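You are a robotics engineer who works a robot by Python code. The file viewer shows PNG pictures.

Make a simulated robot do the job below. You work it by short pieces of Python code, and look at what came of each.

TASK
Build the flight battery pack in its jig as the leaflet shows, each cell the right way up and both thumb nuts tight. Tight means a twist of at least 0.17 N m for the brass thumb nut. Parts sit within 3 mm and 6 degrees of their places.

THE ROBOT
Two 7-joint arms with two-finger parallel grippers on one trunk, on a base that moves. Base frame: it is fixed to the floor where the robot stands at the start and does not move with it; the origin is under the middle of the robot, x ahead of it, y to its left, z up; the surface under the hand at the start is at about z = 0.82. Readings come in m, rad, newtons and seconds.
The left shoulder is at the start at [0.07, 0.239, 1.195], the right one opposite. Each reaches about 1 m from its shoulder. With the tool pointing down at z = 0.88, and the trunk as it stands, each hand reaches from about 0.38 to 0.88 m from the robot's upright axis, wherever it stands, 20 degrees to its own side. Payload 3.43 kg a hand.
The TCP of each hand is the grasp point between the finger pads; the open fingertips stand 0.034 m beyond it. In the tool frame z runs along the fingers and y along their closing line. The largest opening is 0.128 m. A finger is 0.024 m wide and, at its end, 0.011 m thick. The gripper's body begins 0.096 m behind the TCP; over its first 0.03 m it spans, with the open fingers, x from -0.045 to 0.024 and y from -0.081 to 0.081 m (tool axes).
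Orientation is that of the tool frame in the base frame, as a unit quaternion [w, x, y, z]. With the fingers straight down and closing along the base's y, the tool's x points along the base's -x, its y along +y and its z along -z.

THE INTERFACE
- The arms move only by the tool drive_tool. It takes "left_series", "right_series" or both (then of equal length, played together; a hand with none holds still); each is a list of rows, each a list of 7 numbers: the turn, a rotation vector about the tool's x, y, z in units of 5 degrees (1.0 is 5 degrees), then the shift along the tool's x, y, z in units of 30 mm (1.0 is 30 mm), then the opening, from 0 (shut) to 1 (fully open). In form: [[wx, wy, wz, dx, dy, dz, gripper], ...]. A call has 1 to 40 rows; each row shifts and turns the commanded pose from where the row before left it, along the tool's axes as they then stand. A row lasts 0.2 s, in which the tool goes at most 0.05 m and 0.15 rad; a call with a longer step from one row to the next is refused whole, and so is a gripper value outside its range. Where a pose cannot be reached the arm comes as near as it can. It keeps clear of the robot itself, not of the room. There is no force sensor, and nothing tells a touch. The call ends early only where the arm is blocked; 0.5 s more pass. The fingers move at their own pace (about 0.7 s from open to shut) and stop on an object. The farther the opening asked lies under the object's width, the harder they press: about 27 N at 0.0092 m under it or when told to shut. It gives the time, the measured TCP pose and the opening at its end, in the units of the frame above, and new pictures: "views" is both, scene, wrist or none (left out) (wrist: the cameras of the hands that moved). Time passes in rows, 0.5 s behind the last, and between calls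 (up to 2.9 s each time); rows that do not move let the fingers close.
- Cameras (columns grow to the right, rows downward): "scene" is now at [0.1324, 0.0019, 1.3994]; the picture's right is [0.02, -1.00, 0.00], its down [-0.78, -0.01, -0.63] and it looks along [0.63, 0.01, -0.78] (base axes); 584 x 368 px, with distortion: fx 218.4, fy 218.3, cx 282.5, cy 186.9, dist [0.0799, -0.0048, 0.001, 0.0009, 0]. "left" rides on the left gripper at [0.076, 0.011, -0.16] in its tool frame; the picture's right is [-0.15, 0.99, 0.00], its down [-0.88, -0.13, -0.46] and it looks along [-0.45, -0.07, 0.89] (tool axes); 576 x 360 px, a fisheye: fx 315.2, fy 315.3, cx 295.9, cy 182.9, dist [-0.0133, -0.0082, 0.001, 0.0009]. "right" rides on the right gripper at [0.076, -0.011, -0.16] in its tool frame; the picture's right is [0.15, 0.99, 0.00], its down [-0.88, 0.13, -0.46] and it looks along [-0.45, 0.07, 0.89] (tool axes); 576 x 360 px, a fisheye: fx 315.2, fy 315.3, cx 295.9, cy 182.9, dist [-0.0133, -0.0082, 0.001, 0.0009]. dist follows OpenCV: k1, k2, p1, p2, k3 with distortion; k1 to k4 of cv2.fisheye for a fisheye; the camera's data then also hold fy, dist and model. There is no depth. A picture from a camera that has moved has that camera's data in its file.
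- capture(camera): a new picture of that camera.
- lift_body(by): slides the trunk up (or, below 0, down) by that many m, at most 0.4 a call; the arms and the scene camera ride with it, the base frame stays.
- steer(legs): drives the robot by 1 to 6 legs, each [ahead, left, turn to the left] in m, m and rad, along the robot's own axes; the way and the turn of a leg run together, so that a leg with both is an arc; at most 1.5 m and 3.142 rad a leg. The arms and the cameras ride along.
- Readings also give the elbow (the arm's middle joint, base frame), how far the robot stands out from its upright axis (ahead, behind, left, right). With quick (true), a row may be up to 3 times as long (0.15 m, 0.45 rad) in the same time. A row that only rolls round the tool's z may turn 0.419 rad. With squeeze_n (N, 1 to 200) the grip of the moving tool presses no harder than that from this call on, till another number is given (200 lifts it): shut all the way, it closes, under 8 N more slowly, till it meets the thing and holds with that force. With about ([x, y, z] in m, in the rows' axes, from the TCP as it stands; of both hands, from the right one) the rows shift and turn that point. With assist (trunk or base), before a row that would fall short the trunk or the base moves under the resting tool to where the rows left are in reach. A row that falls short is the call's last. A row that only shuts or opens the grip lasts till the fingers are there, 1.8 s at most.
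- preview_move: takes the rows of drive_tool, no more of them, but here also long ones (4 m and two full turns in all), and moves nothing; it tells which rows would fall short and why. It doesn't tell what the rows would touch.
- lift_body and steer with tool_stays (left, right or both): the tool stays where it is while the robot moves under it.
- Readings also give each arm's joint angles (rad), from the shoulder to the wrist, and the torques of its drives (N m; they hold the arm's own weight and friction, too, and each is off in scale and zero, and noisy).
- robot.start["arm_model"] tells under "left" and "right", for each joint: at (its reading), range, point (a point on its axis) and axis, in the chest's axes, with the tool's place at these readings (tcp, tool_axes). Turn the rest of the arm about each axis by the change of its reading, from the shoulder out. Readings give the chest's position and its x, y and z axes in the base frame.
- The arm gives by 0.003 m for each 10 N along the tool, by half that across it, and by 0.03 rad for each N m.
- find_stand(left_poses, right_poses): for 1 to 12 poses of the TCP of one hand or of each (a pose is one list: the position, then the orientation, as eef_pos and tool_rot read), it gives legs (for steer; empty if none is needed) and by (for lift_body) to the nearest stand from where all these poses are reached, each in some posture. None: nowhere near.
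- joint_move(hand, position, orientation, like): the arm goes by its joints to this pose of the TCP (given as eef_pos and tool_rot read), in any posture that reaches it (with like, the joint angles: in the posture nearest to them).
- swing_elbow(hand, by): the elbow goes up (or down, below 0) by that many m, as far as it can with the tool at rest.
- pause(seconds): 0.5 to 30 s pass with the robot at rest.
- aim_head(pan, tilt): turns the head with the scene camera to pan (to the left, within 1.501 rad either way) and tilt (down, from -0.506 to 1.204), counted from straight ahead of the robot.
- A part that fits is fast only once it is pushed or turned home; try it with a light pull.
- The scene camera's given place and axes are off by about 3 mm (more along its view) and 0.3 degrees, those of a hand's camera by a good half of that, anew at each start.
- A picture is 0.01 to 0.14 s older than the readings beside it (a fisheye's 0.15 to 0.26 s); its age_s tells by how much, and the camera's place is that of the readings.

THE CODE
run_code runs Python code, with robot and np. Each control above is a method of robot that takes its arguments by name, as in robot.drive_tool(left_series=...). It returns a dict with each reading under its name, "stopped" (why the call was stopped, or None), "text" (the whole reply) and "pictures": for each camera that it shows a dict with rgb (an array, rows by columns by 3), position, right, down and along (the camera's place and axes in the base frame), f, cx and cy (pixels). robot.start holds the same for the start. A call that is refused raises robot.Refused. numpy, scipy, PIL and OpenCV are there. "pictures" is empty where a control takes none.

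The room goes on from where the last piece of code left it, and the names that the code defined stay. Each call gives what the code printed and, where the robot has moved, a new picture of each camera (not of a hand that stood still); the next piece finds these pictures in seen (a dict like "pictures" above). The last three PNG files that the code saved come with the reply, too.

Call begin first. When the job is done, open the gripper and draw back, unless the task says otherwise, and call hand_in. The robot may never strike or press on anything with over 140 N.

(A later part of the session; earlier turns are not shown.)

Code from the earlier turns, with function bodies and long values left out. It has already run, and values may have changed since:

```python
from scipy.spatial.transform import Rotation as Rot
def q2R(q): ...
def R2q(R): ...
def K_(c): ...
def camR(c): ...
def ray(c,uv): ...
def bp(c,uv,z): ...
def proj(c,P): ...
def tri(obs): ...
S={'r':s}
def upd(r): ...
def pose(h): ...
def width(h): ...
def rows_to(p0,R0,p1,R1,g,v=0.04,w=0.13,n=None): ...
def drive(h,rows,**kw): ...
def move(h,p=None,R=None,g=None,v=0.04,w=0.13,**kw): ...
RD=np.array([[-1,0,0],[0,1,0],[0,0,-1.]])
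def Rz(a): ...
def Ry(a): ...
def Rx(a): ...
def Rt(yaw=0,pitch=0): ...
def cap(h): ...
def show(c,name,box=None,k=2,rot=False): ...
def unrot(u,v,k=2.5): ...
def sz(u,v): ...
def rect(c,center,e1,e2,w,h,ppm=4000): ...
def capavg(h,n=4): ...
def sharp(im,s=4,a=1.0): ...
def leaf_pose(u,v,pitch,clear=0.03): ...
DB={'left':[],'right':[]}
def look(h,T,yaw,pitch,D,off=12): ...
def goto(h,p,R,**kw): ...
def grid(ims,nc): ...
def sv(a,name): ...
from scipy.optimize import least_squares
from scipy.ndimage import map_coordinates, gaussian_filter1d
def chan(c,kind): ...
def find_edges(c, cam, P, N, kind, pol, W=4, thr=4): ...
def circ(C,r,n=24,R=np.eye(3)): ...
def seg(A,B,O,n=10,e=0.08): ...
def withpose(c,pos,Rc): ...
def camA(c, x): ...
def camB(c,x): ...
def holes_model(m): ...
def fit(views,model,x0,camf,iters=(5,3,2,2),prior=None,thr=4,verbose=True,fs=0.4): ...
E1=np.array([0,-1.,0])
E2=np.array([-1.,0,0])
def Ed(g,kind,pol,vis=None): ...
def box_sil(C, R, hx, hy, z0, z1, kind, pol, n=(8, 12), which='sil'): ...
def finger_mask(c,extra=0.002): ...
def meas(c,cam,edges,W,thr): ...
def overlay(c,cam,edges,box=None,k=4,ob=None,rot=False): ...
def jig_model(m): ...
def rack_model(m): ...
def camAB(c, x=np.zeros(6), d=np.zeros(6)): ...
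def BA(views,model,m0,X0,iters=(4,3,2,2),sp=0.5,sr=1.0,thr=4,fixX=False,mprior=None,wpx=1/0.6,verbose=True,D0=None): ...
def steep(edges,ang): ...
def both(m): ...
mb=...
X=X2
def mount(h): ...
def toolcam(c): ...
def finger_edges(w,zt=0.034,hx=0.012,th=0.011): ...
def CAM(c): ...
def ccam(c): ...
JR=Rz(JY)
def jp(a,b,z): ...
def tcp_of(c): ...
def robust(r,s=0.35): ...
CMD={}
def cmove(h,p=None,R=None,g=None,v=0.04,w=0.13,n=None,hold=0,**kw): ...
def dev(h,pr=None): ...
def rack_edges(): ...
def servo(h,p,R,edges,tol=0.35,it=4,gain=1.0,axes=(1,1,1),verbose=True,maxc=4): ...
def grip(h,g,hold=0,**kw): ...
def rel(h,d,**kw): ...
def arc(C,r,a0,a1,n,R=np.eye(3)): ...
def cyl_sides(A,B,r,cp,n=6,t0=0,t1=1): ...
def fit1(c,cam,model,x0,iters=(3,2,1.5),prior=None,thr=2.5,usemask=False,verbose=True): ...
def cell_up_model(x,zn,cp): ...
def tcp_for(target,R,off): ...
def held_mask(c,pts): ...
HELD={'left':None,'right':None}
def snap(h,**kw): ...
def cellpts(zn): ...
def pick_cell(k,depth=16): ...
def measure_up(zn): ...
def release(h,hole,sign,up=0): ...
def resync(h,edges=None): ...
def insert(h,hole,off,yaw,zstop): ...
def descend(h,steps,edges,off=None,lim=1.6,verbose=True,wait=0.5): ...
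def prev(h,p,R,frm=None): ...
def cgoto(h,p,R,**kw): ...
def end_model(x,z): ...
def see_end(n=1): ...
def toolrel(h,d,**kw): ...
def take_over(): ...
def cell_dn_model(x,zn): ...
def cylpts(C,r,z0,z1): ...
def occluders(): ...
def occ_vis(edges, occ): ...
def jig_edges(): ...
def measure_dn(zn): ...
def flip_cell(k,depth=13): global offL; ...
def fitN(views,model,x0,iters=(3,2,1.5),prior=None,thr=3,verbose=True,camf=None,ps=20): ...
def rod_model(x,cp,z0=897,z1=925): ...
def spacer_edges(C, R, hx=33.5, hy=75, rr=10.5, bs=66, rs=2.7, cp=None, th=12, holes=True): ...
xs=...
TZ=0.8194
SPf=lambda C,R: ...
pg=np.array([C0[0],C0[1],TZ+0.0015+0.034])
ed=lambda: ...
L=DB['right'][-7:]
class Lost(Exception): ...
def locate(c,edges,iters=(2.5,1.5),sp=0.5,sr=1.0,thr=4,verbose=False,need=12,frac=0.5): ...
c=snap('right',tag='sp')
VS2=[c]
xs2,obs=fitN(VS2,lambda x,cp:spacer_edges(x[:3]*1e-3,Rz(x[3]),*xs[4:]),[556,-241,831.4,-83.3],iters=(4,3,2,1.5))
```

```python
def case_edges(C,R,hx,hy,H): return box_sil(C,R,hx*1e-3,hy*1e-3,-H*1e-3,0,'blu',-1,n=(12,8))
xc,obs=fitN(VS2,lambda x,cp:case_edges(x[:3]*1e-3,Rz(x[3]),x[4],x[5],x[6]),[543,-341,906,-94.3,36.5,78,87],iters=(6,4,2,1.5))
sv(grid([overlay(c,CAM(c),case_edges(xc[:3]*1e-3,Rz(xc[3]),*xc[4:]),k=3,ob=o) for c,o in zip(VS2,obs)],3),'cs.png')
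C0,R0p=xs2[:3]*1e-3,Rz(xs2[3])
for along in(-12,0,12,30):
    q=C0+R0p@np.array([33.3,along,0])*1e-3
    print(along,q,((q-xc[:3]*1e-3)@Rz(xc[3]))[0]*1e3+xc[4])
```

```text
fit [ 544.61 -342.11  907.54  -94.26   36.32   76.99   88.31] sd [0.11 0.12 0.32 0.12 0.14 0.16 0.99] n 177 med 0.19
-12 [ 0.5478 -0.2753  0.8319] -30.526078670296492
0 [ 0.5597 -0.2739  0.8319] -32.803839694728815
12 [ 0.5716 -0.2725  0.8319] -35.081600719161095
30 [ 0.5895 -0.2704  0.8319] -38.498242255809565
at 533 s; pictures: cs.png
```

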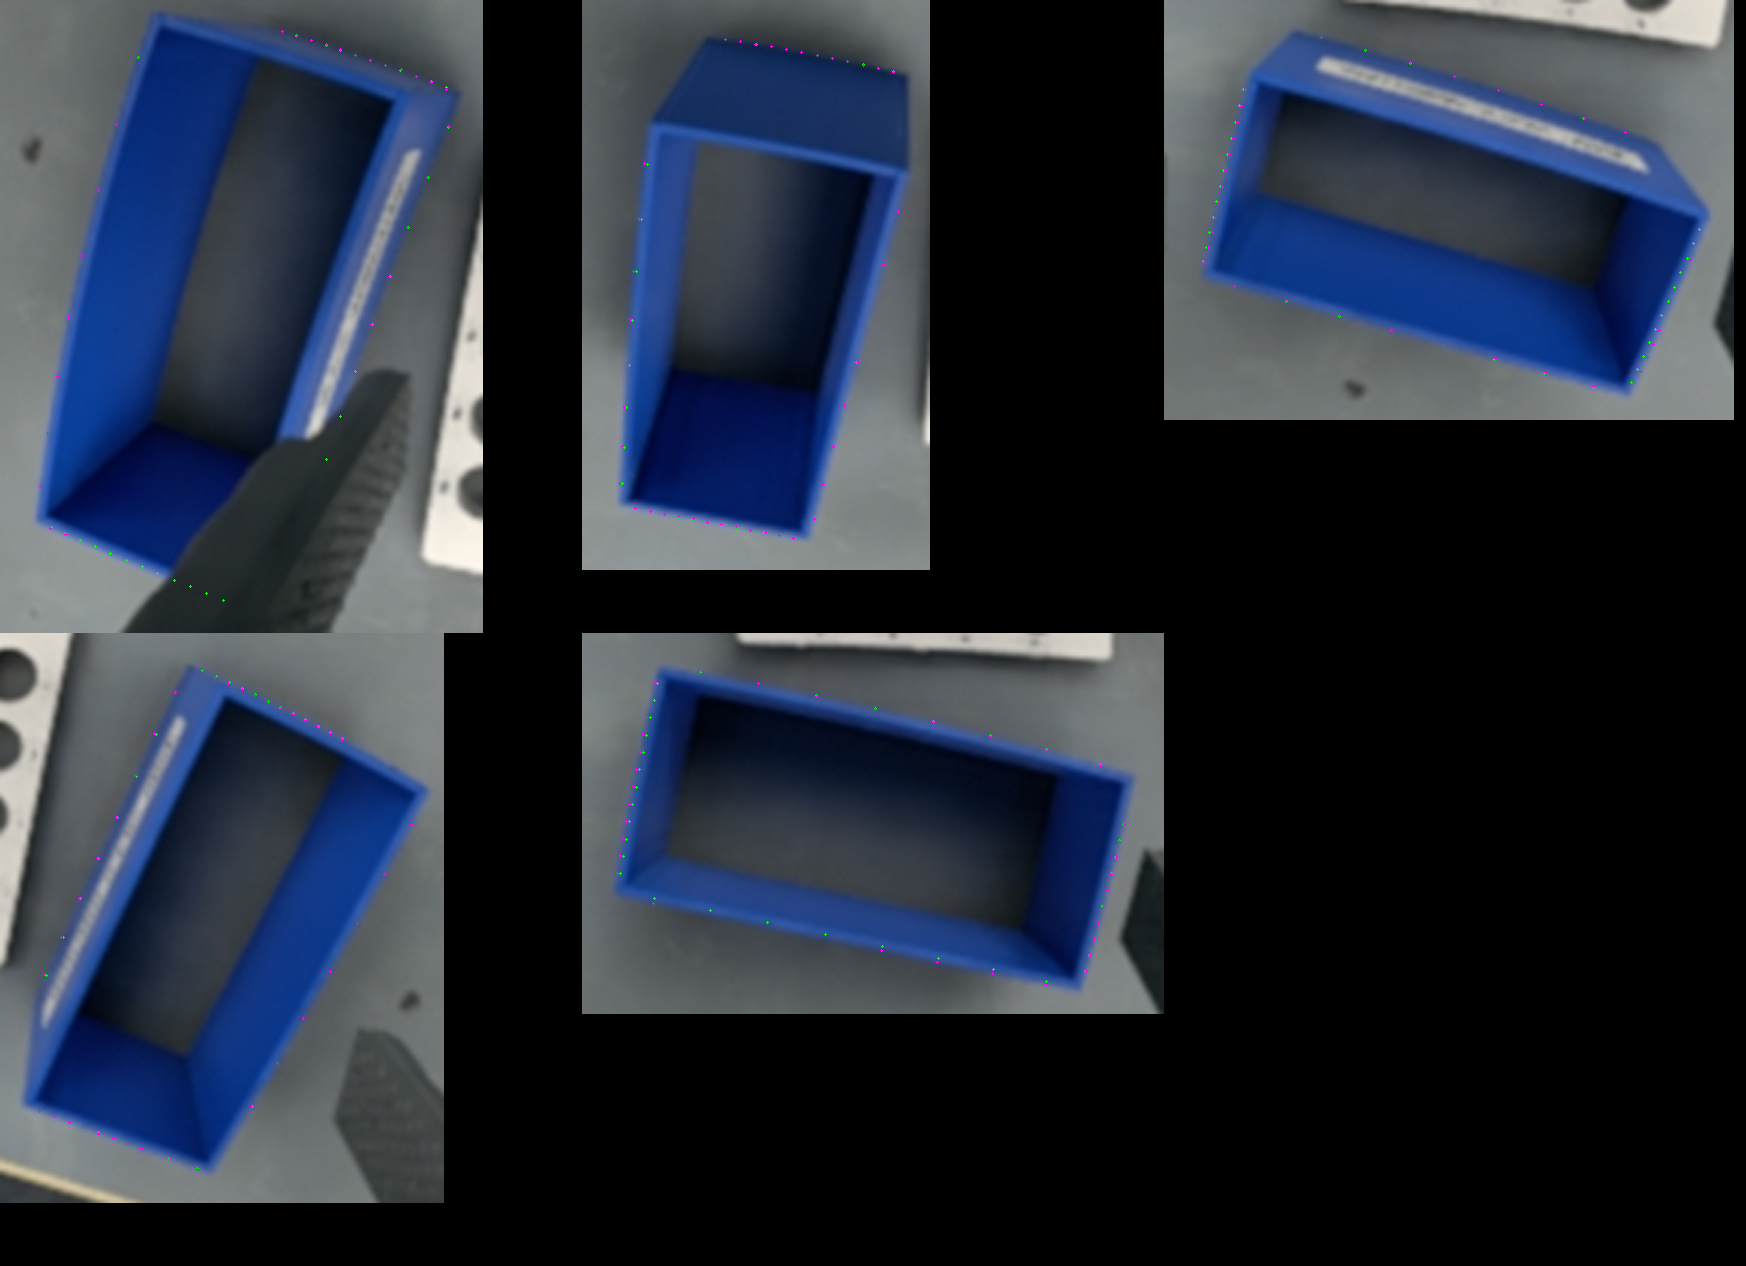

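```python
def approach(h,pg,R,opening,ed,hov=(0.05,0.016),high=0.12,tol=0.5,need=12):
    pg=np.array(pg,float)
    assert cgoto(h,pg+[0,0,high],R,g=opening/128)
    for i,hv in enumerate(hov):
        cmove(h,pg+[0,0,hv],R,v=0.02 if i==0 else 0.01)
        last=i==len(hov)-1
        c,pe,Re=servo(h,pg+[0,0,hv],R,ed,tol=tol if last else 1.5,it=3 if last else 1,gain=0.8,verbose=False)
        print(' hover',hv,'err',np.round((pe-pg-[0,0,hv])*1e3,2),np.round(np.degrees(Rot.from_matrix(Re@R.T).as_rotvec()),2),'d',np.round(c['d'],1),'n',c['ob'][2].sum())
        assert np.abs(pe-pg-[0,0,hv]).max()<0.002
        CMD[h]=(pe,Re)
    rel(h,(0,0,(pg[2]-pe[2])*1e3),v=0.005)
    c=snap(h); pe,Re=locate(c,ed(),need=need); print(' down err',np.round((pe-pg)*1e3,2),np.round(np.degrees(Rot.from_matrix(Re@R.T).as_rotvec()),2))
    return c,pe,Re
C0=np.r_[xs2[:2]*1e-3,0.8315]
R=Rt(xs2[3]+90,0); pg=np.array([C0[0],C0[1],TZ+0.0015+0.034])
ed=lambda:SPf(C0,R0p)
resync('right'); assert cgoto('right',pg+[0,0,0.16],Rt(-40,0),g=76/128)
c,pe,Re=approach('right',pg,R,76,ed,hov=(0.11,0.05,0.02),high=0.14)
sv(overlay(c,CAM(c),ed(),k=4,ob=c['ob']),'sp3.png')
```

```text
hover 0.11 err [-0.2  -0.02  0.08] [-0.16 -0.18  0.24] d [ 0.2 -0.1 -0.1 -0.2 -0.1 -0.3] n 192
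 hover 0.05 err [-0.4  -0.05 -0.33] [ 0.23 -0.02  0.21] d [ 0.4  0.1 -0.2  0.  -0.1  0.3] n 191
 hover 0.02 err [ 0.02  0.07 -0.31] [ 0.2  -0.01 -0.26] d [-0.4  0.2 -0.1  0.1  0.5 -0. ] n 189
 down err [-0.11  0.47  0.24] [ 0.15  0.19 -0.19]
at 545 s; pictures: scene, right, sp3.png
```

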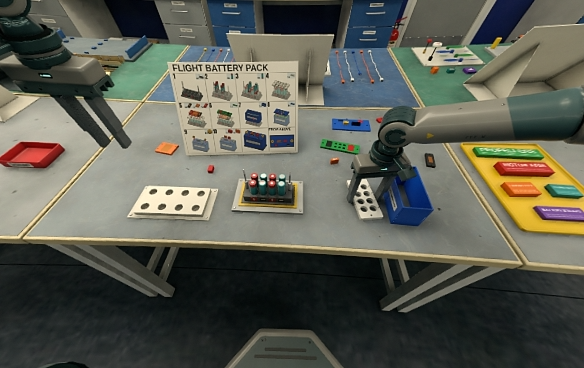

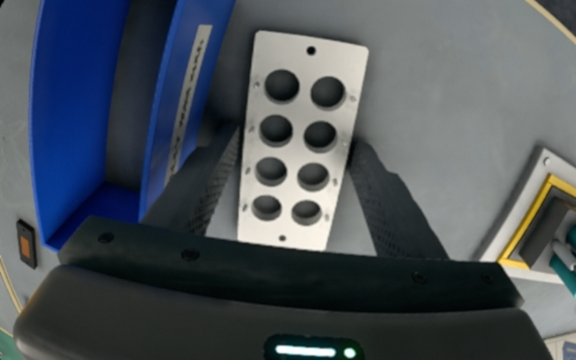

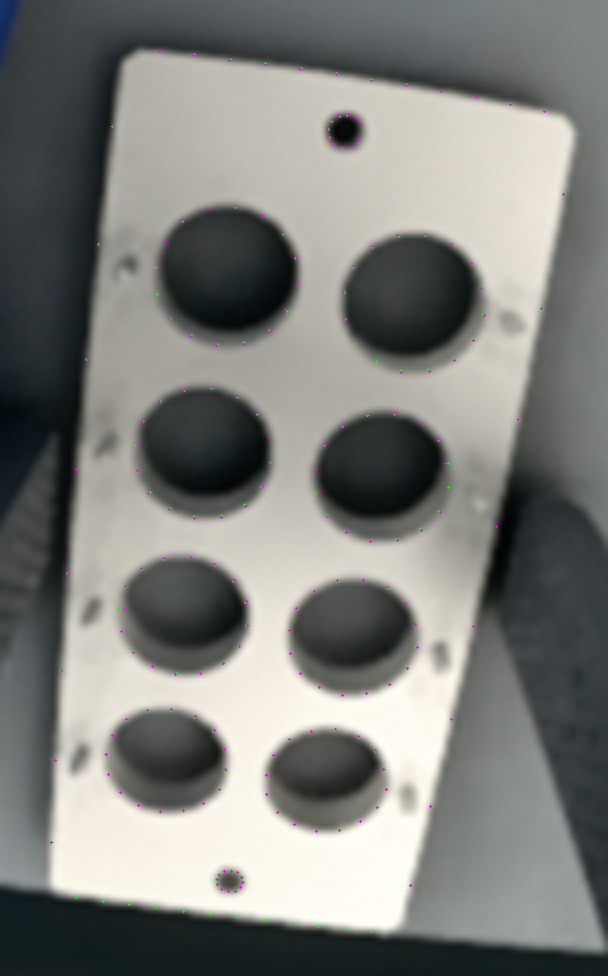

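```python
def held_fit(c,edf,t0,Rp0,sz=0.4,st=0.25,iters=(3,2,1.5),thr=4,verbose=True):
    # t0 (m), Rp0: part pose in the tool frame
    cc=dict(c); finger_mask(cc,extra=0.0005)
    f=lambda x:(t0+x[:3]*1e-3,Rot.from_rotvec(np.radians(x[3:])).as_matrix()@Rp0)
    x,ob=fit1(cc,toolcam(c),lambda x:edf(*f(x)),np.zeros(6),iters=iters,prior=lambda x:[x[2]/sz,x[3]/st,x[4]/st],thr=thr,usemask=True,verbose=verbose)
    return f(x)+(ob,)
def boxpts(t,Rp,hx,hy,z0,z1): return [(t*1e3+Rp@np.array([a,b,z])) for a in(-hx,hx) for b in(-hy,hy) for z in(z0,z1)]
t0=(C0-pe)@Re; Rp0=Re.T@R0p; print(t0)
w=grip('right',0,hold=3); print(w); assert 0.062<w<0.069
c=snap('right'); t1,Rp1,ob=held_fit(c,SPf,t0,Rp0)
rel('right',(0,0,20),v=0.007); rel('right',(0,0,120),v=0.025)
c=snap('right'); t1,Rp1,ob=held_fit(c,SPf,t0,Rp0); print(t1,width('right'))
sv(overlay(c,toolcam(c),SPf(t1,Rp1),k=4,ob=ob),'sp3.png')
```

```text
[-0.0001 -0.0006  0.0236]
0.0657
 fit [-0.17  0.65 -0.09 -0.05 -0.06 -0.04] n 175 / 192 med 0.17
 fit [-0.27  0.68  0.09 -0.02 -0.06 -0.04] n 173 / 192 med 0.29
[-0.0004  0.0001  0.0237] 0.0657
at 550 s; pictures: scene, right, sp3.png
```

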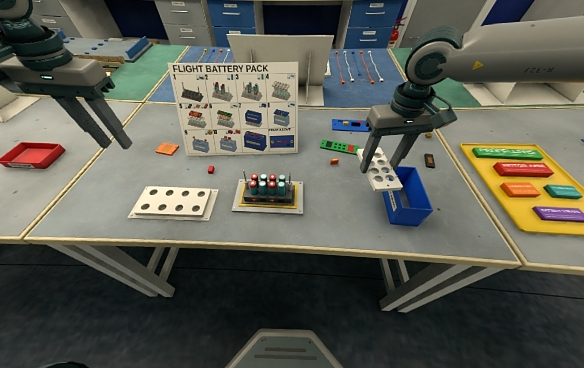

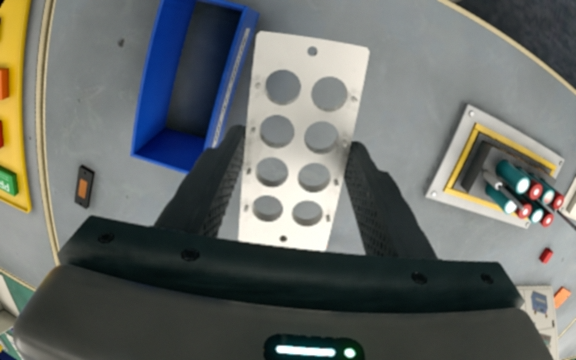

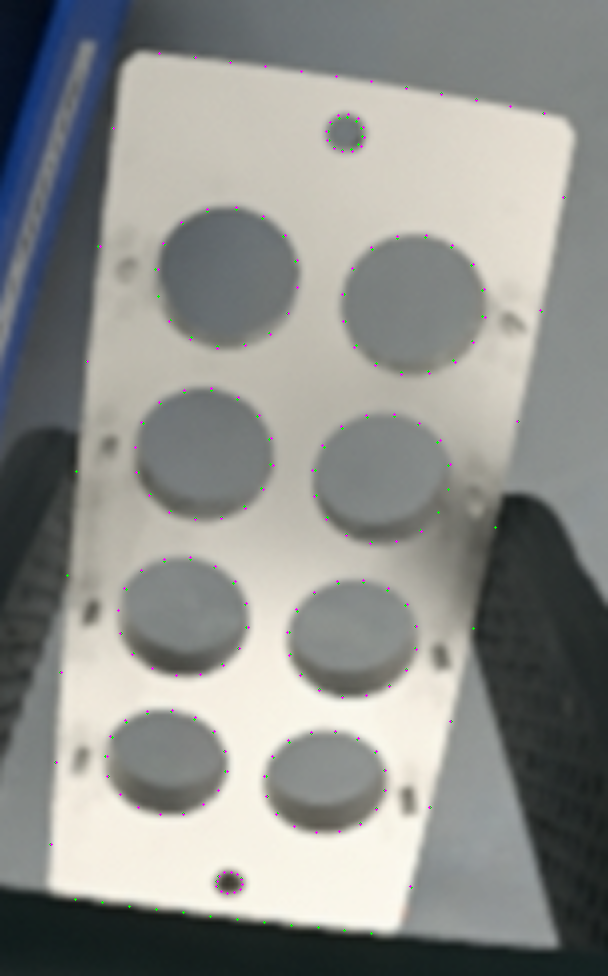

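```python
def tcp_part(Cp,Rp,t,Rt_): 
    R=Rp@Rt_.T; return np.array(Cp)-R@t,R
def part_err(pe,Re,t,Rt_,Cp,Rp,keys):
    Ca=pe+Re@t; Ra=Re@Rt_
    return np.array([((Ca+Ra@(np.array(k)*1e-3))-(Cp+Rp@(np.array(k)*1e-3)))@JR*1e3 for k in keys])
def align(h,Cp,Rp,t,Rt_,keys,ed,tol=0.3,it=10,ztol=1.0,gain=0.75,verbose=True,need=12):
    p,R=tcp_part(Cp,Rp,t,Rt_)
    for i in range(it+1):
        c=snap(h,n=1); pe,Re=locate(c,ed(),need=need); E=part_err(pe,Re,t,Rt_,Cp,Rp,keys)
        good=np.hypot(E[:,0],E[:,1]).max()<tol and np.abs(E[:,2]).max()<ztol
        if verbose and (good or i==it or verbose>1): print('  align',i,np.round(E,2).tolist(),'n',c['ob'][2].sum(),'d',np.round(c['d'],1))
        if good or i==it: break
        assert np.abs(E).max()<5
        er=Rot.from_matrix(R@Re.T).as_rotvec(); er=np.where(np.abs(er)>np.radians([0.15,0.15,0.04]),er,0)
        dC=Cp-(pe+Re@t); dC[2]*=0.6 if abs(dC[2])>0.0005 else 0
        Rn=Rot.from_rotvec(er*gain).as_matrix()@CMD[h][1]
        cmove(h,CMD[h][0]+gain*dC+(CMD[h][1]-Rn)@t,Rn)
    return good,c,pe,Re,E
ROD=np.array([[0,66,0],[0,-66,0]])
HELD['right']=boxpts(t1,Rp1,35,76,-13,8)
RpT=JR@Rz(180); Cp=jp(-0.1,-0.1,960)
p,R=tcp_part(Cp,RpT,t1,Rp1); print(p)
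assert cgoto('right',np.r_[CMD['right'][0][:2],1.03],CMD['right'][1])
assert cgoto('right',[0.56,-0.1,1.03],Rt(-45,0),v=0.03,w=0.1)
assert cgoto('right',p+[0,0,0.04],R,v=0.03,w=0.1); cmove('right',p+[0,0,0.008],v=0.01)
c=snap('right'); pe,Re=locate(c,jig_edges(),verbose=True); CMD['right']=(pe,Re); cmove('right',p,R,v=0.005)
good,c,pe,Re,E=align('right',Cp,RpT,t1,Rp1,ROD,jig_edges,verbose=2)
sv(overlay(c,CAM(c),jig_edges()+[Ed(circ(jp(-0.1,65.7,944),0.0025,12),'l',1)],k=4,ob=c['ob'],box=(170,0,440,260)),'sp3.png')
```

```text
[0.5617 0.0596 0.9837]
 locate [ 0.01  0.4   0.06  0.52 -0.02 -0.02] 21 of 21 med 0.08
  align 0 [[-0.63, -0.47, 0.68], [0.08, -0.47, 0.41]] n 19 d [-0.1 -0.3  0.  -0.4  0.1  0. ]
  align 1 [[0.17, -0.55, 0.64], [-0.32, -0.55, 0.3]] n 20 d [-0.3  0.1  0.1  0.1  0.4  0. ]
  align 2 [[-0.47, -0.53, 0.04], [0.26, -0.53, -0.45]] n 20 d [ 0.  -0.   0.1  0.  -0.   0. ]
  align 3 [[0.43, 0.15, 0.34], [-0.08, 0.15, 0.93]] n 20 d [ 0.2  0.   0.   0.  -0.3  0.1]
  align 4 [[0.17, 0.28, 0.47], [0.53, 0.28, -0.04]] n 19 d [ 0.3 -0.2 -0.  -0.2 -0.4  0. ]
  align 5 [[0.15, 0.28, 0.43], [0.51, 0.27, -0.07]] n 19 d [ 0.3 -0.1  0.  -0.2 -0.3  0. ]
  align 6 [[-0.05, 0.3, 0.11], [-0.78, 0.29, 0.5]] n 20 d [-0.  -0.3 -0.  -0.3  0.   0. ]
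  align 7 [[0.42, -0.35, -0.04], [0.87, -0.35, 0.18]] n 19 d [-0.1  0.2  0.1  0.3  0.2  0.1]
  align 8 [[-0.57, -0.13, 0.74], [-0.29, -0.14, 0.89]] n 20 d [ 0.3 -0.5 -0.  -0.7 -0.4  0. ]
  align 9 [[-0.28, 0.16, -0.55], [0.11, 0.16, -0.16]] n 20 d [ 0.2  0.4  0.   0.5 -0.3  0. ]
  align 10 [[0.22, 0.11, -0.75], [-0.37, 0.11, -0.45]] n 20 d [ 0.   0.6  0.1  0.8 -0.   0.1]
at 570 s; pictures: scene, right, sp3.png
```

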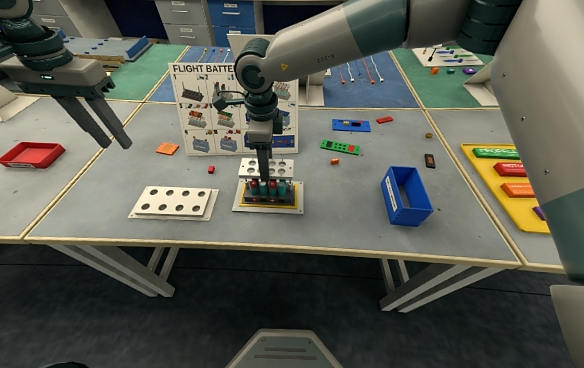

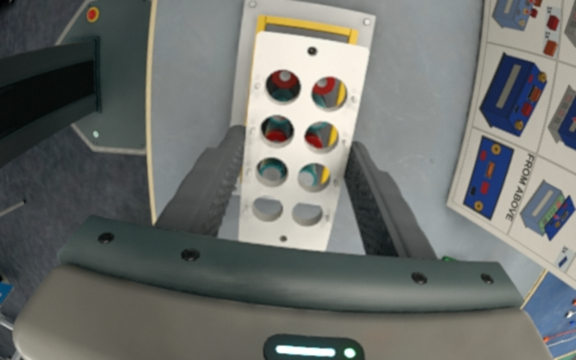

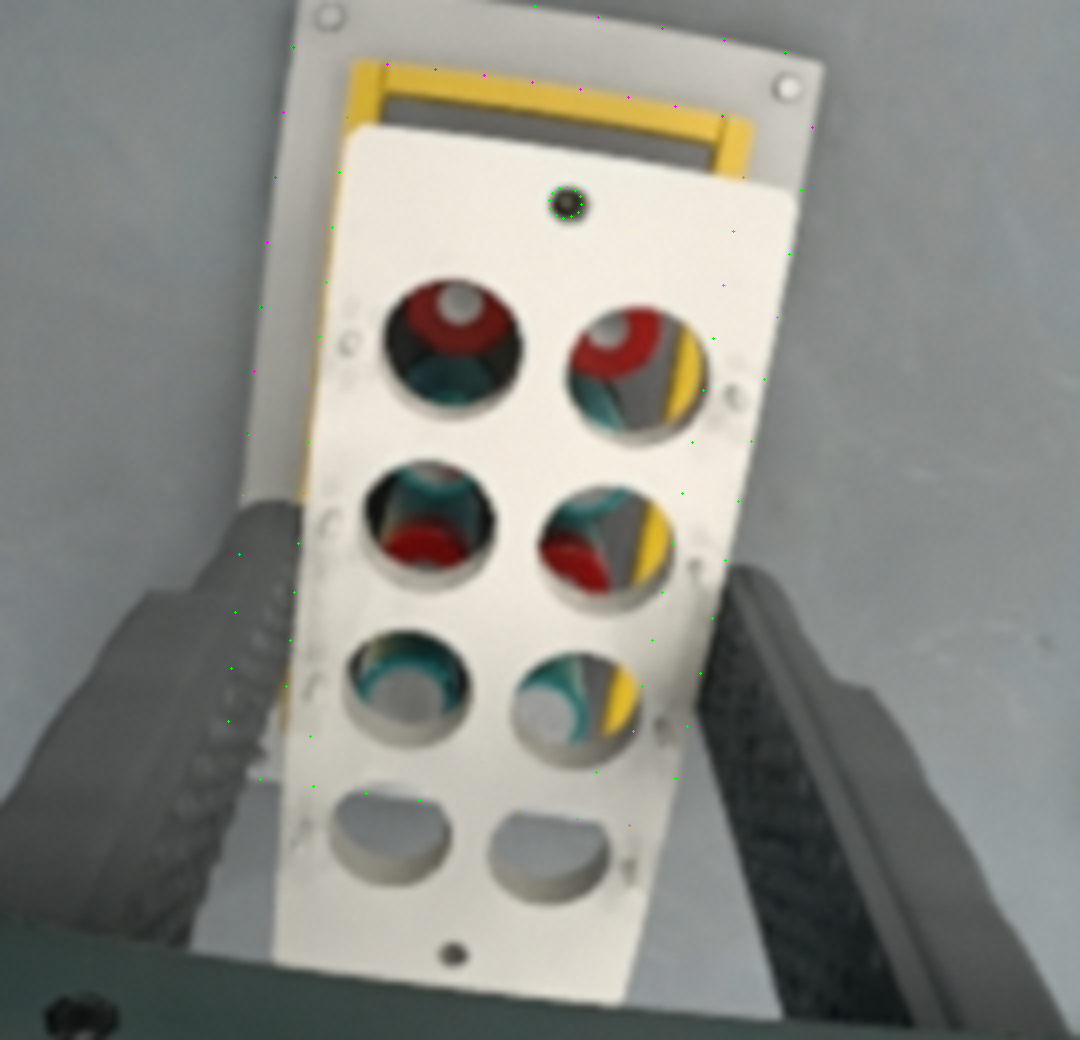

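```python
def lower(h,steps,t,Rt_,edf,Cp,Rp,keys,ed,lim=2.0,tilt=0.8,thr=4,fix=0.0,need=12):
    c=snap(h,n=1,wait=0); pe,Re=locate(c,ed(),need=need); b0=pe-CMD[h][0]; E=part_err(pe,Re,t,Rt_,Cp,Rp,keys)
    for s_ in steps:
        dxy=-(JR@np.r_[E[:,:2].mean(0),0])*fix
        r=rel(h,(dxy[0],dxy[1],-s_),v=0.003)
        c=snap(h,n=1); pe,Re=locate(c,ed(),need=need); lag=(pe-CMD[h][0]-b0)*1e3
        tl=np.zeros(3); t2,R2=t,Rt_
        if edf is not None:
            t2,R2,ob=held_fit(c,edf,t,Rt_,sz=1.0,st=2,verbose=False,thr=thr); tl=np.degrees(Rot.from_matrix(R2@Rt_.T).as_rotvec())
        E=part_err(pe,Re,t,Rt_,Cp,Rp,keys)
        print('  down',s_,'lag z %.1f'%lag[2],'z %.1f'%((pe+Re@t)[2]*1e3),'xy',np.round(E[:,:2],2).tolist(),'slip',np.round((t2-t)*1e3,1),'tilt',np.round(tl,1),'w',width(h))
        if lag[2]>lim or r['stopped'] or np.abs(tl).max()>tilt: return False,c,pe,Re
    return True,c,pe,Re
ok,c,pe,Re=lower('right',[2,2,2,2,3,5],t1,Rp1,SPf,Cp,RpT,ROD,jig_edges)
show(c,'sp3.png',(200,0,420,260),4)
```

```text
down 2 lag z 1.3 z 958.7 xy [[0.49, -0.07], [-0.21, -0.07]] slip [ 0.   0.  -0.1] tilt [-0.1 -0.2  0.1] w 0.0657
  down 2 lag z 1.0 z 956.4 xy [[0.66, 0.12], [-0.0, 0.12]] slip [ 0.   0.  -0.2] tilt [-0.2 -0.1  0.1] w 0.0657
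  down 2 lag z 0.2 z 953.6 xy [[0.72, 0.08], [0.02, 0.08]] slip [ 0.   0.  -0.2] tilt [-0.2 -0.1  0.1] w 0.0657
  down 2 lag z 0.2 z 951.6 xy [[0.12, -0.07], [-0.51, -0.07]] slip [ 0.   0.  -0.3] tilt [-0.4  0.   0.1] w 0.0657
  down 3 lag z 0.4 z 948.8 xy [[0.49, 0.13], [-0.18, 0.13]] slip [ 0.   0.1 -0.1] tilt [-0.3 -0.1  0.1] w 0.0657
  down 5 lag z 1.4 z 944.8 xy [[0.41, -0.16], [-0.25, -0.16]] slip [ 0.   0.1 -0.1] tilt [-0.2 -0.3  0.1] w 0.0657
at 577 s; pictures: scene, right, sp3.png
```

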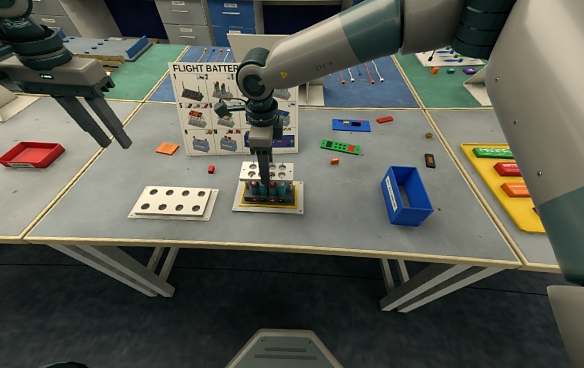

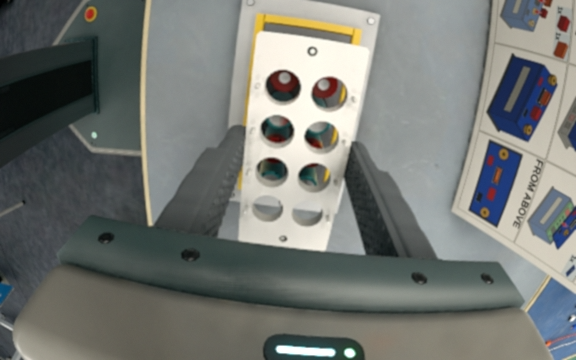

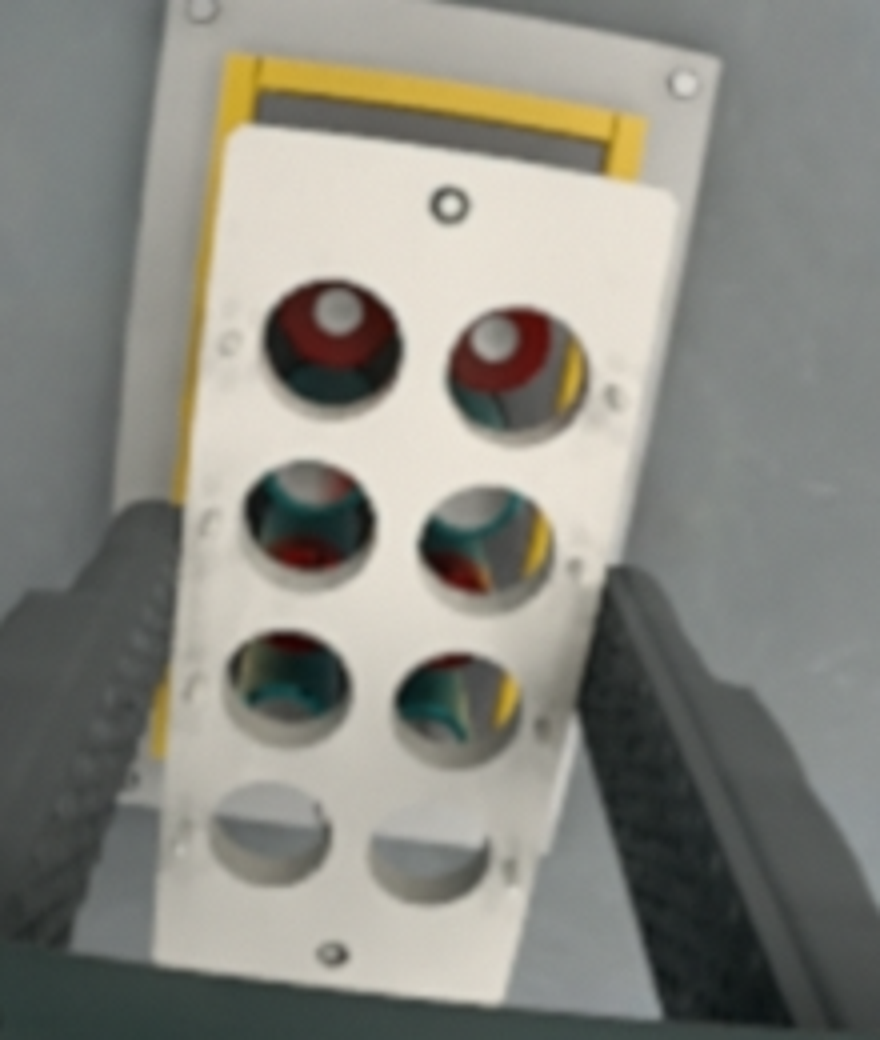

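```python
Cp2=jp(-0.1,0.25,960)
ok,c,pe,Re=lower('right',[8,8,7],t1,Rp1,SPf,Cp2,RpT,ROD,jig_edges,lim=2.5,fix=0.6)
if ok: ok,c,pe,Re=lower('right',[2,2,2,2,3,3,2,2,1.5],t1,Rp1,SPf,Cp2,RpT,ROD,jig_edges,lim=2.0,fix=0.3)
show(c,'sp3.png',(200,0,420,260),4)
```

```text
down 8 lag z -0.7 z 936.1 xy [[0.76, -0.52], [0.12, -0.53]] slip [ 0.   0.  -0.1] tilt [-0.1 -0.1  0.1] w 0.0657
  down 8 lag z -1.5 z 927.3 xy [[0.57, 0.12], [-0.27, 0.12]] slip [ 0.  0. -0.] tilt [-0.2 -0.2  0. ] w 0.0657
  down 7 lag z -0.8 z 921.0 xy [[0.49, 0.24], [-0.18, 0.24]] slip [ 0.   0.  -0.1] tilt [-0.2 -0.2  0. ] w 0.0657
  down 2 lag z -0.5 z 918.5 xy [[-0.14, -0.0], [-0.47, -0.0]] slip [ 0.  0. -0.] tilt [-0.1 -0.2  0.1] w 0.0657
  down 2 lag z -0.2 z 916.8 xy [[0.09, -0.12], [-0.52, -0.12]] slip [ 0.  0. -0.] tilt [-0.1 -0.3  0.1] w 0.0657
  down 2 lag z -0.3 z 914.7 xy [[0.17, -0.3], [-0.53, -0.3]] slip [ 0.   0.1 -0. ] tilt [ 0.  -0.3  0.1] w 0.0657
  down 2 lag z 0.4 z 913.4 xy [[0.21, 0.21], [-0.51, 0.21]] slip [0. 0. 0.] tilt [-0.  -0.2  0. ] w 0.0657
  down 3 lag z 0.0 z 910.0 xy [[0.39, 0.08], [-0.37, 0.08]] slip [0.1 0.  0.2] tilt [-0.3 -0.3 -0. ] w 0.0657
  down 3 lag z 0.1 z 907.1 xy [[0.11, 0.04], [-0.53, 0.04]] slip [ 0.  -0.   0.2] tilt [-0.6 -0.4 -0.1] w 0.0657
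  down 2 lag z 0.3 z 905.3 xy [[0.29, -0.16], [-0.39, -0.16]] slip [ 0.  -0.1 -0. ] tilt [-0.7 -0.4 -0.1] w 0.0657
  down 2 lag z 2.3 z 905.3 xy [[0.27, -0.17], [-0.4, -0.17]] slip [ 0.  -0.1 -0. ] tilt [-0.6 -0.6 -0. ] w 0.0657
at 590 s; pictures: scene, right, sp3.png
```

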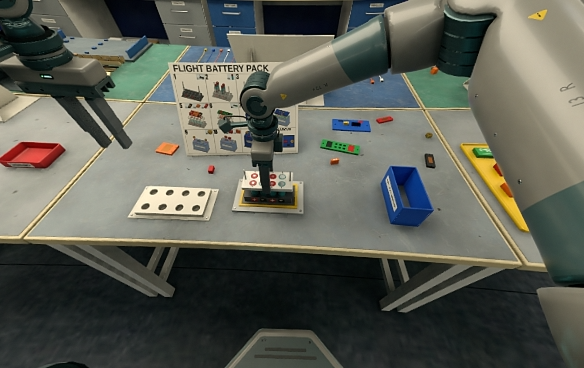

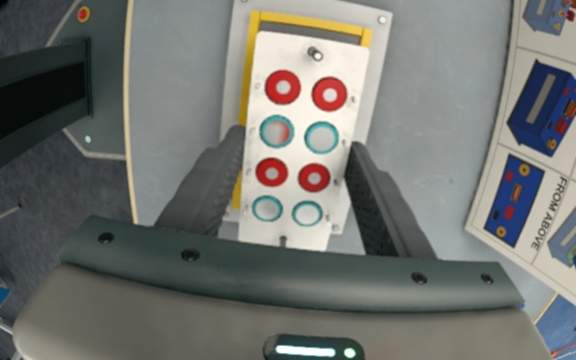

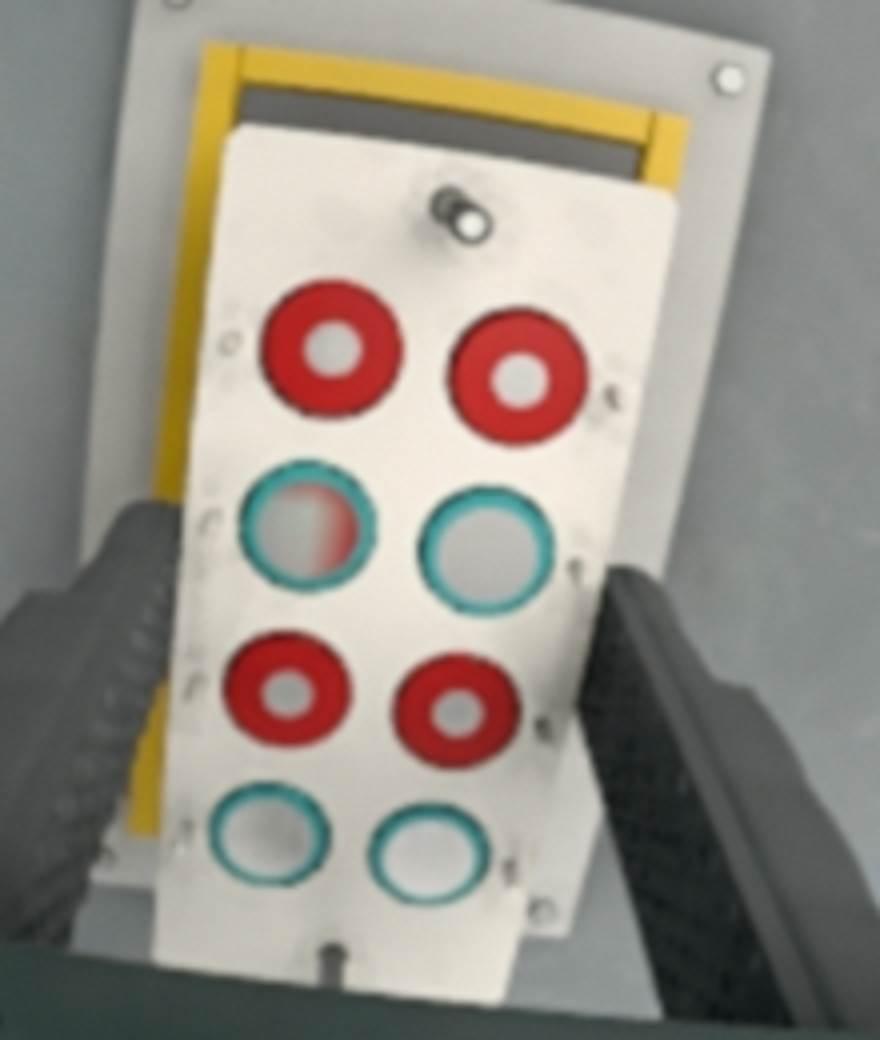

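```python
rel('right',(0,0,1.5)); grip('right',85/128,hold=2); HELD['right']=None
rel('right',(0,0,30),v=0.012); cmove('right',np.r_[CMD['right'][0][:2],1.03])
BODY=[np.array([jp(a,b,z) for a in(-34.5,34.5) for b in(-75.5,75.5) for z in(893,906)])]
def jig_edges():
    e=jig_model(mb[:14]); return steep(occ_vis(e[8:],occluders()+BODY),55)
resync('right',jig_edges)
VP=[]
for yaw,pitch,D in [(-90,0,0.28),(-90,25,0.28),(-45,25,0.28),(0,35,0.28),(0,-5,0.27)]:
    p,R=look('right',jp(0,0,905),yaw,pitch,D)
    if cgoto('right',p,R,g=1.0): c=snap('right'); locate(c,jig_edges(),verbose=True); VP.append(c)
xsp,obs=fitN(VP,lambda x,cp:box_sil(jp(*x[:3]),JR@Rz(x[3]),x[4]*1e-3,x[5]*1e-3,-0.012,0,'l',-1,which='top'),[0,0,905.3,0,33.3,74.2],iters=(2,1.5))
sv(grid([rect(ccam(c),jp(0,0,905.3),-JR[:,1],-JR[:,0],0.17,0.095,5000) for c in VP],2),'pins.png')
```

```text
locate [ 0.3  -0.35 -0.39 -0.36 -0.41 -0.04] 56 of 56 med 0.14
 locate [ 0.33  0.02 -0.19  0.16 -0.37  0.44] 35 of 35 med 0.1
 locate [ 0.08  0.38 -0.13  0.6  -0.08  0.27] 34 of 34 med 0.2
 locate [-0.26 -0.08  0.36 -0.02 -0.02 -0.12] 36 of 36 med 0.16
 locate [-0.19 -0.04 -0.28 -0.05  0.34 -0.01] 52 of 52 med 0.09
 fit [ -0.25   0.4  904.87   0.22  33.25  74.25] sd [0.08 0.11 0.19 0.09 0.07 0.11] n 193 med 0.18
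at 604 s; pictures: scene, right, pins.png
```

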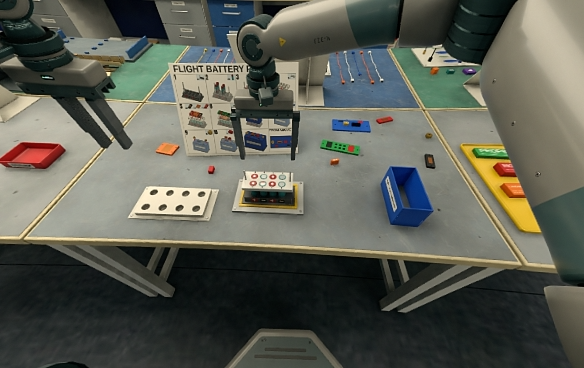

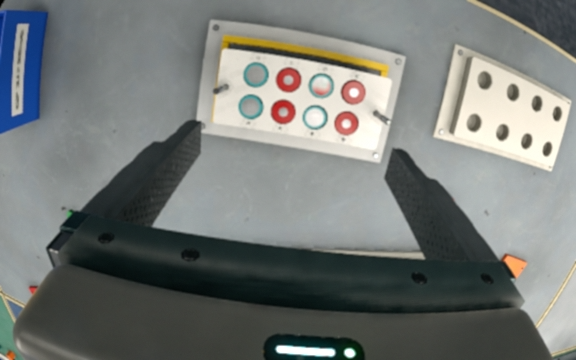

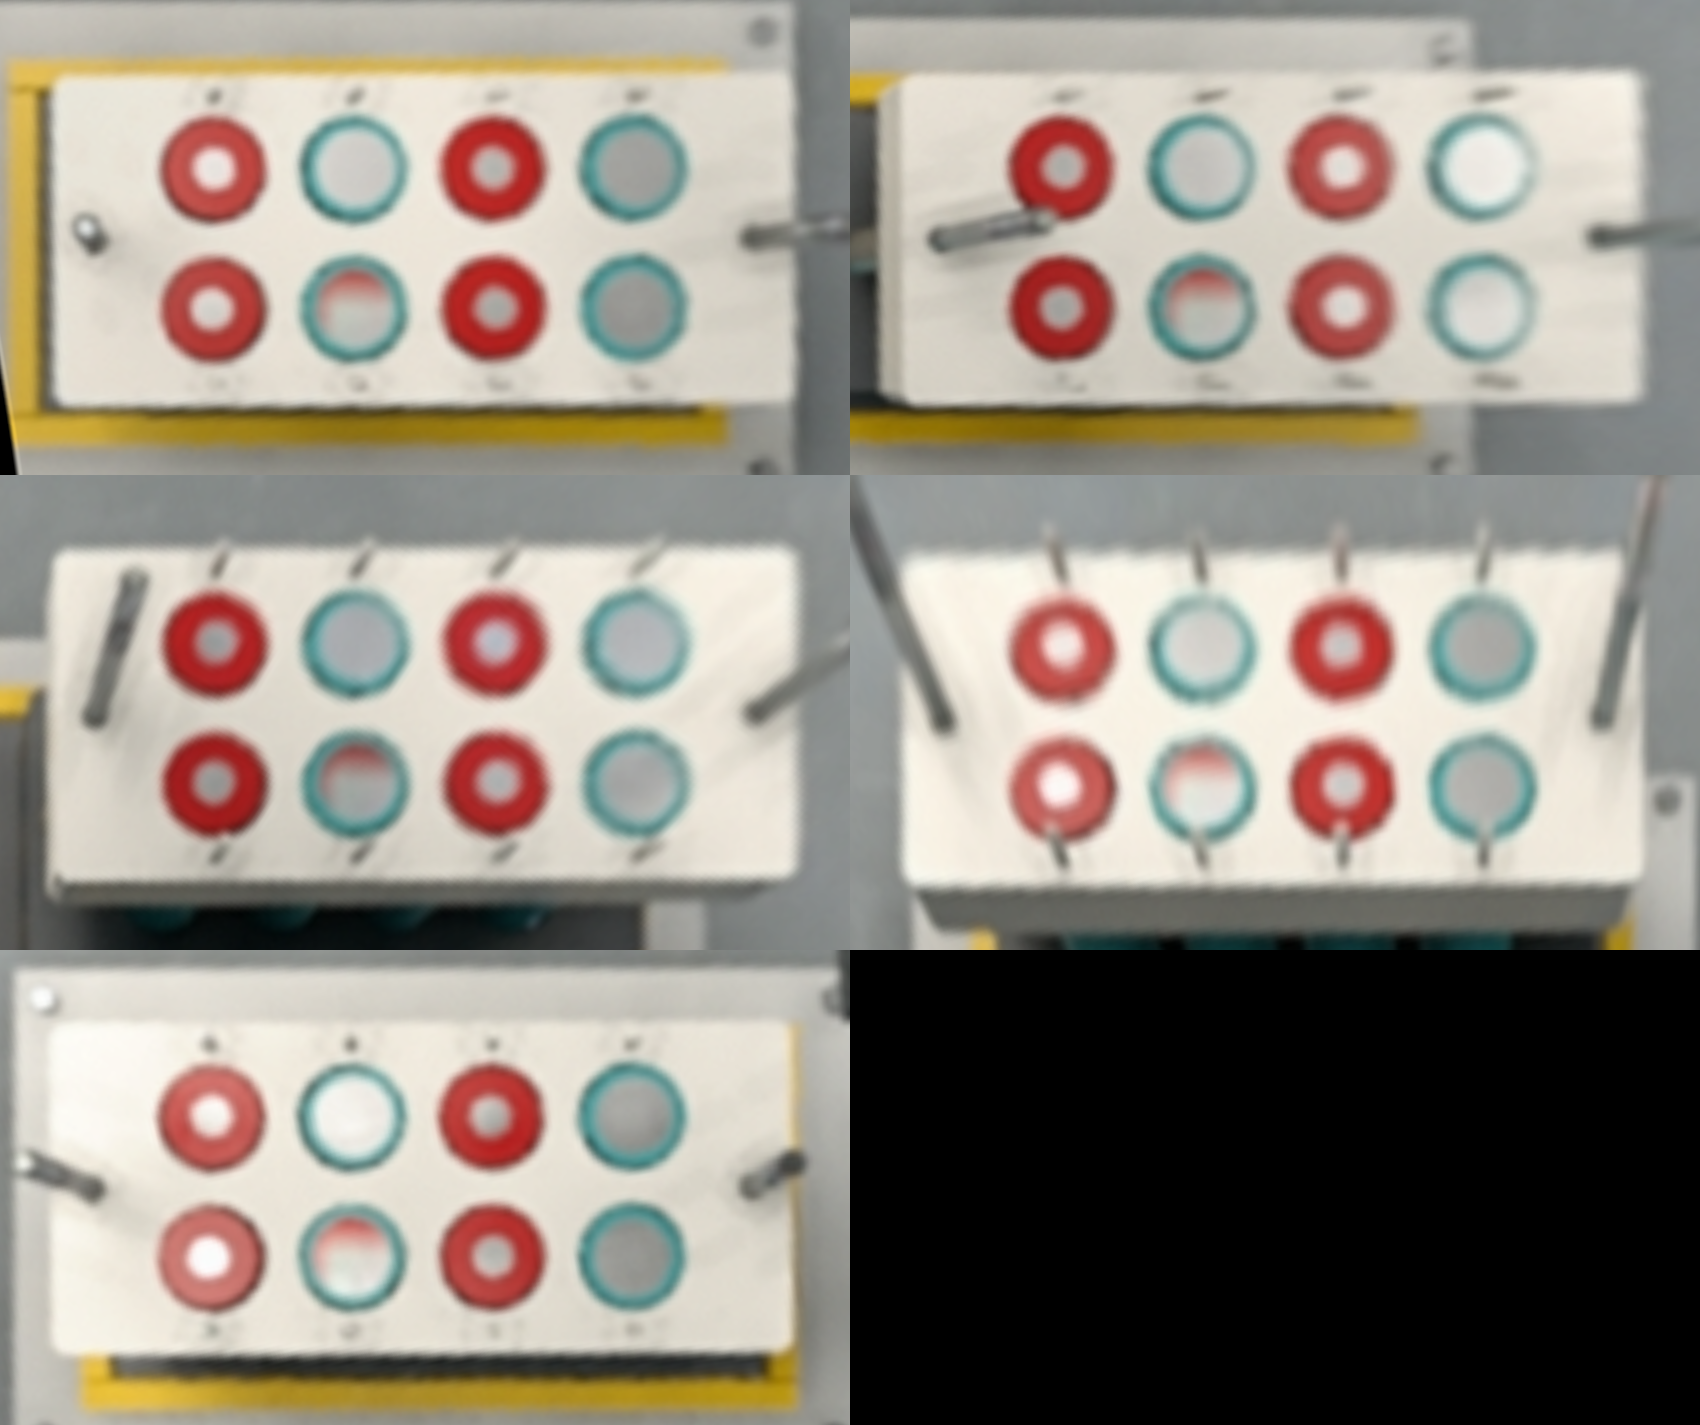

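```python
SPJ=xsp.copy()
BK=np.array([0.73,-0.52,0.824])
assert cgoto('right',[0.62,-0.2,1.06],Rt(-10,0)); assert cgoto('right',[0.66,-0.45,1.03],Rt(-10,0))
VB=[]
for yaw,pitch,D in [(-10,0,0.28),(-10,25,0.26),(-60,15,0.26),(-100,10,0.26)]:
    p,R=look('right',BK,yaw,pitch,D)
    if cgoto('right',p,R,g=1.0): VB.append(snap('right'))
sv(grid([rect(ccam(c),BK,E1,E2,0.07,0.11,6000) for c in VB],4),'bk.png')
```

```text
at 618 s; pictures: scene, right, bk.png
```

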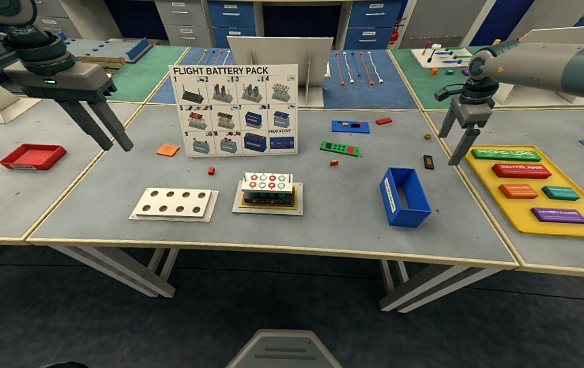

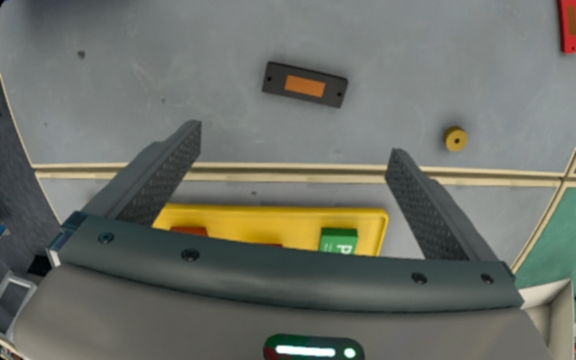

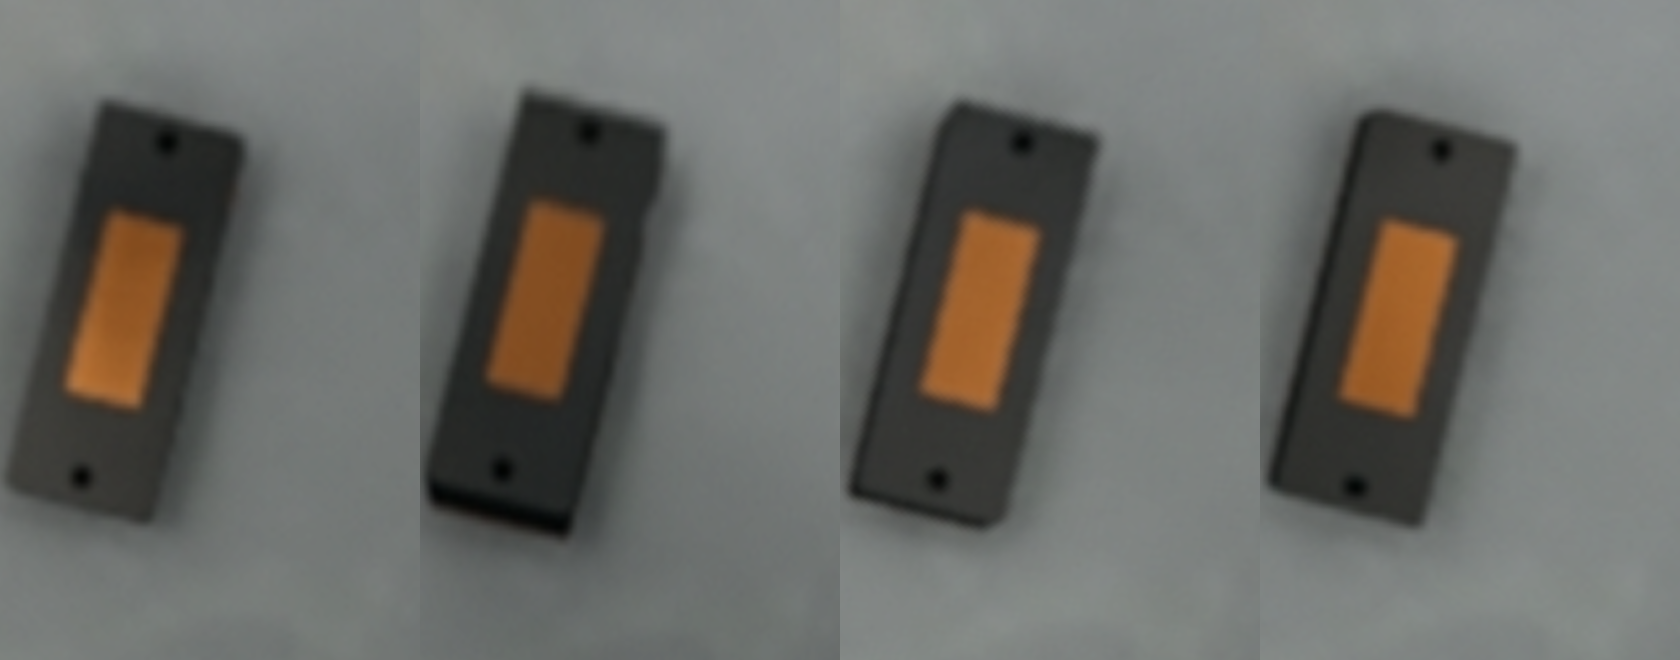

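```python
def bus_edges(C,R,g,kind='l',pol=1,lab='or',labpol=-1,hb=(0,),hk='l'):
    hx,hy,th,ha,hr,lx,ly=g
    out=box_sil(C,R,hx*1e-3,hy*1e-3,-th*1e-3,0,kind,pol,n=(12,7))
    if lab: out+=box_sil(C,R,lx*1e-3,ly*1e-3,0,0,lab,labpol,n=(10,6),which='top')
    for a in(ha,-ha):
        for b in hb: out.append(Ed(circ(C+R@np.array([a,b,0])*1e-3,hr*1e-3,10,R),hk,1))
    return out
xb,obs=fitN(VB,lambda x,cp:bus_edges(x[:3]*1e-3,Rz(x[3]),x[4:]),[733,-505.7,825.4,-14,33,12.5,6,28.75,1.8,15,6.5],iters=(4,3,2,1.5),thr=2.5)
sv(grid([overlay(c,CAM(c),bus_edges(xb[:3]*1e-3,Rz(xb[3]),xb[4:]),k=6,ob=o) for c,o in zip(VB,obs)],2),'bk2.png')
```

```text
fit [ 731.81 -506.26  829.22  -14.21   32.56   12.24    8.59   28.4     1.59   15.14    6.19] sd [0.07 0.05 0.2  0.15 0.11 0.09 0.57 0.13 0.09 0.11 0.07] n 355 med 0.23
at 618 s; pictures: bk2.png
```

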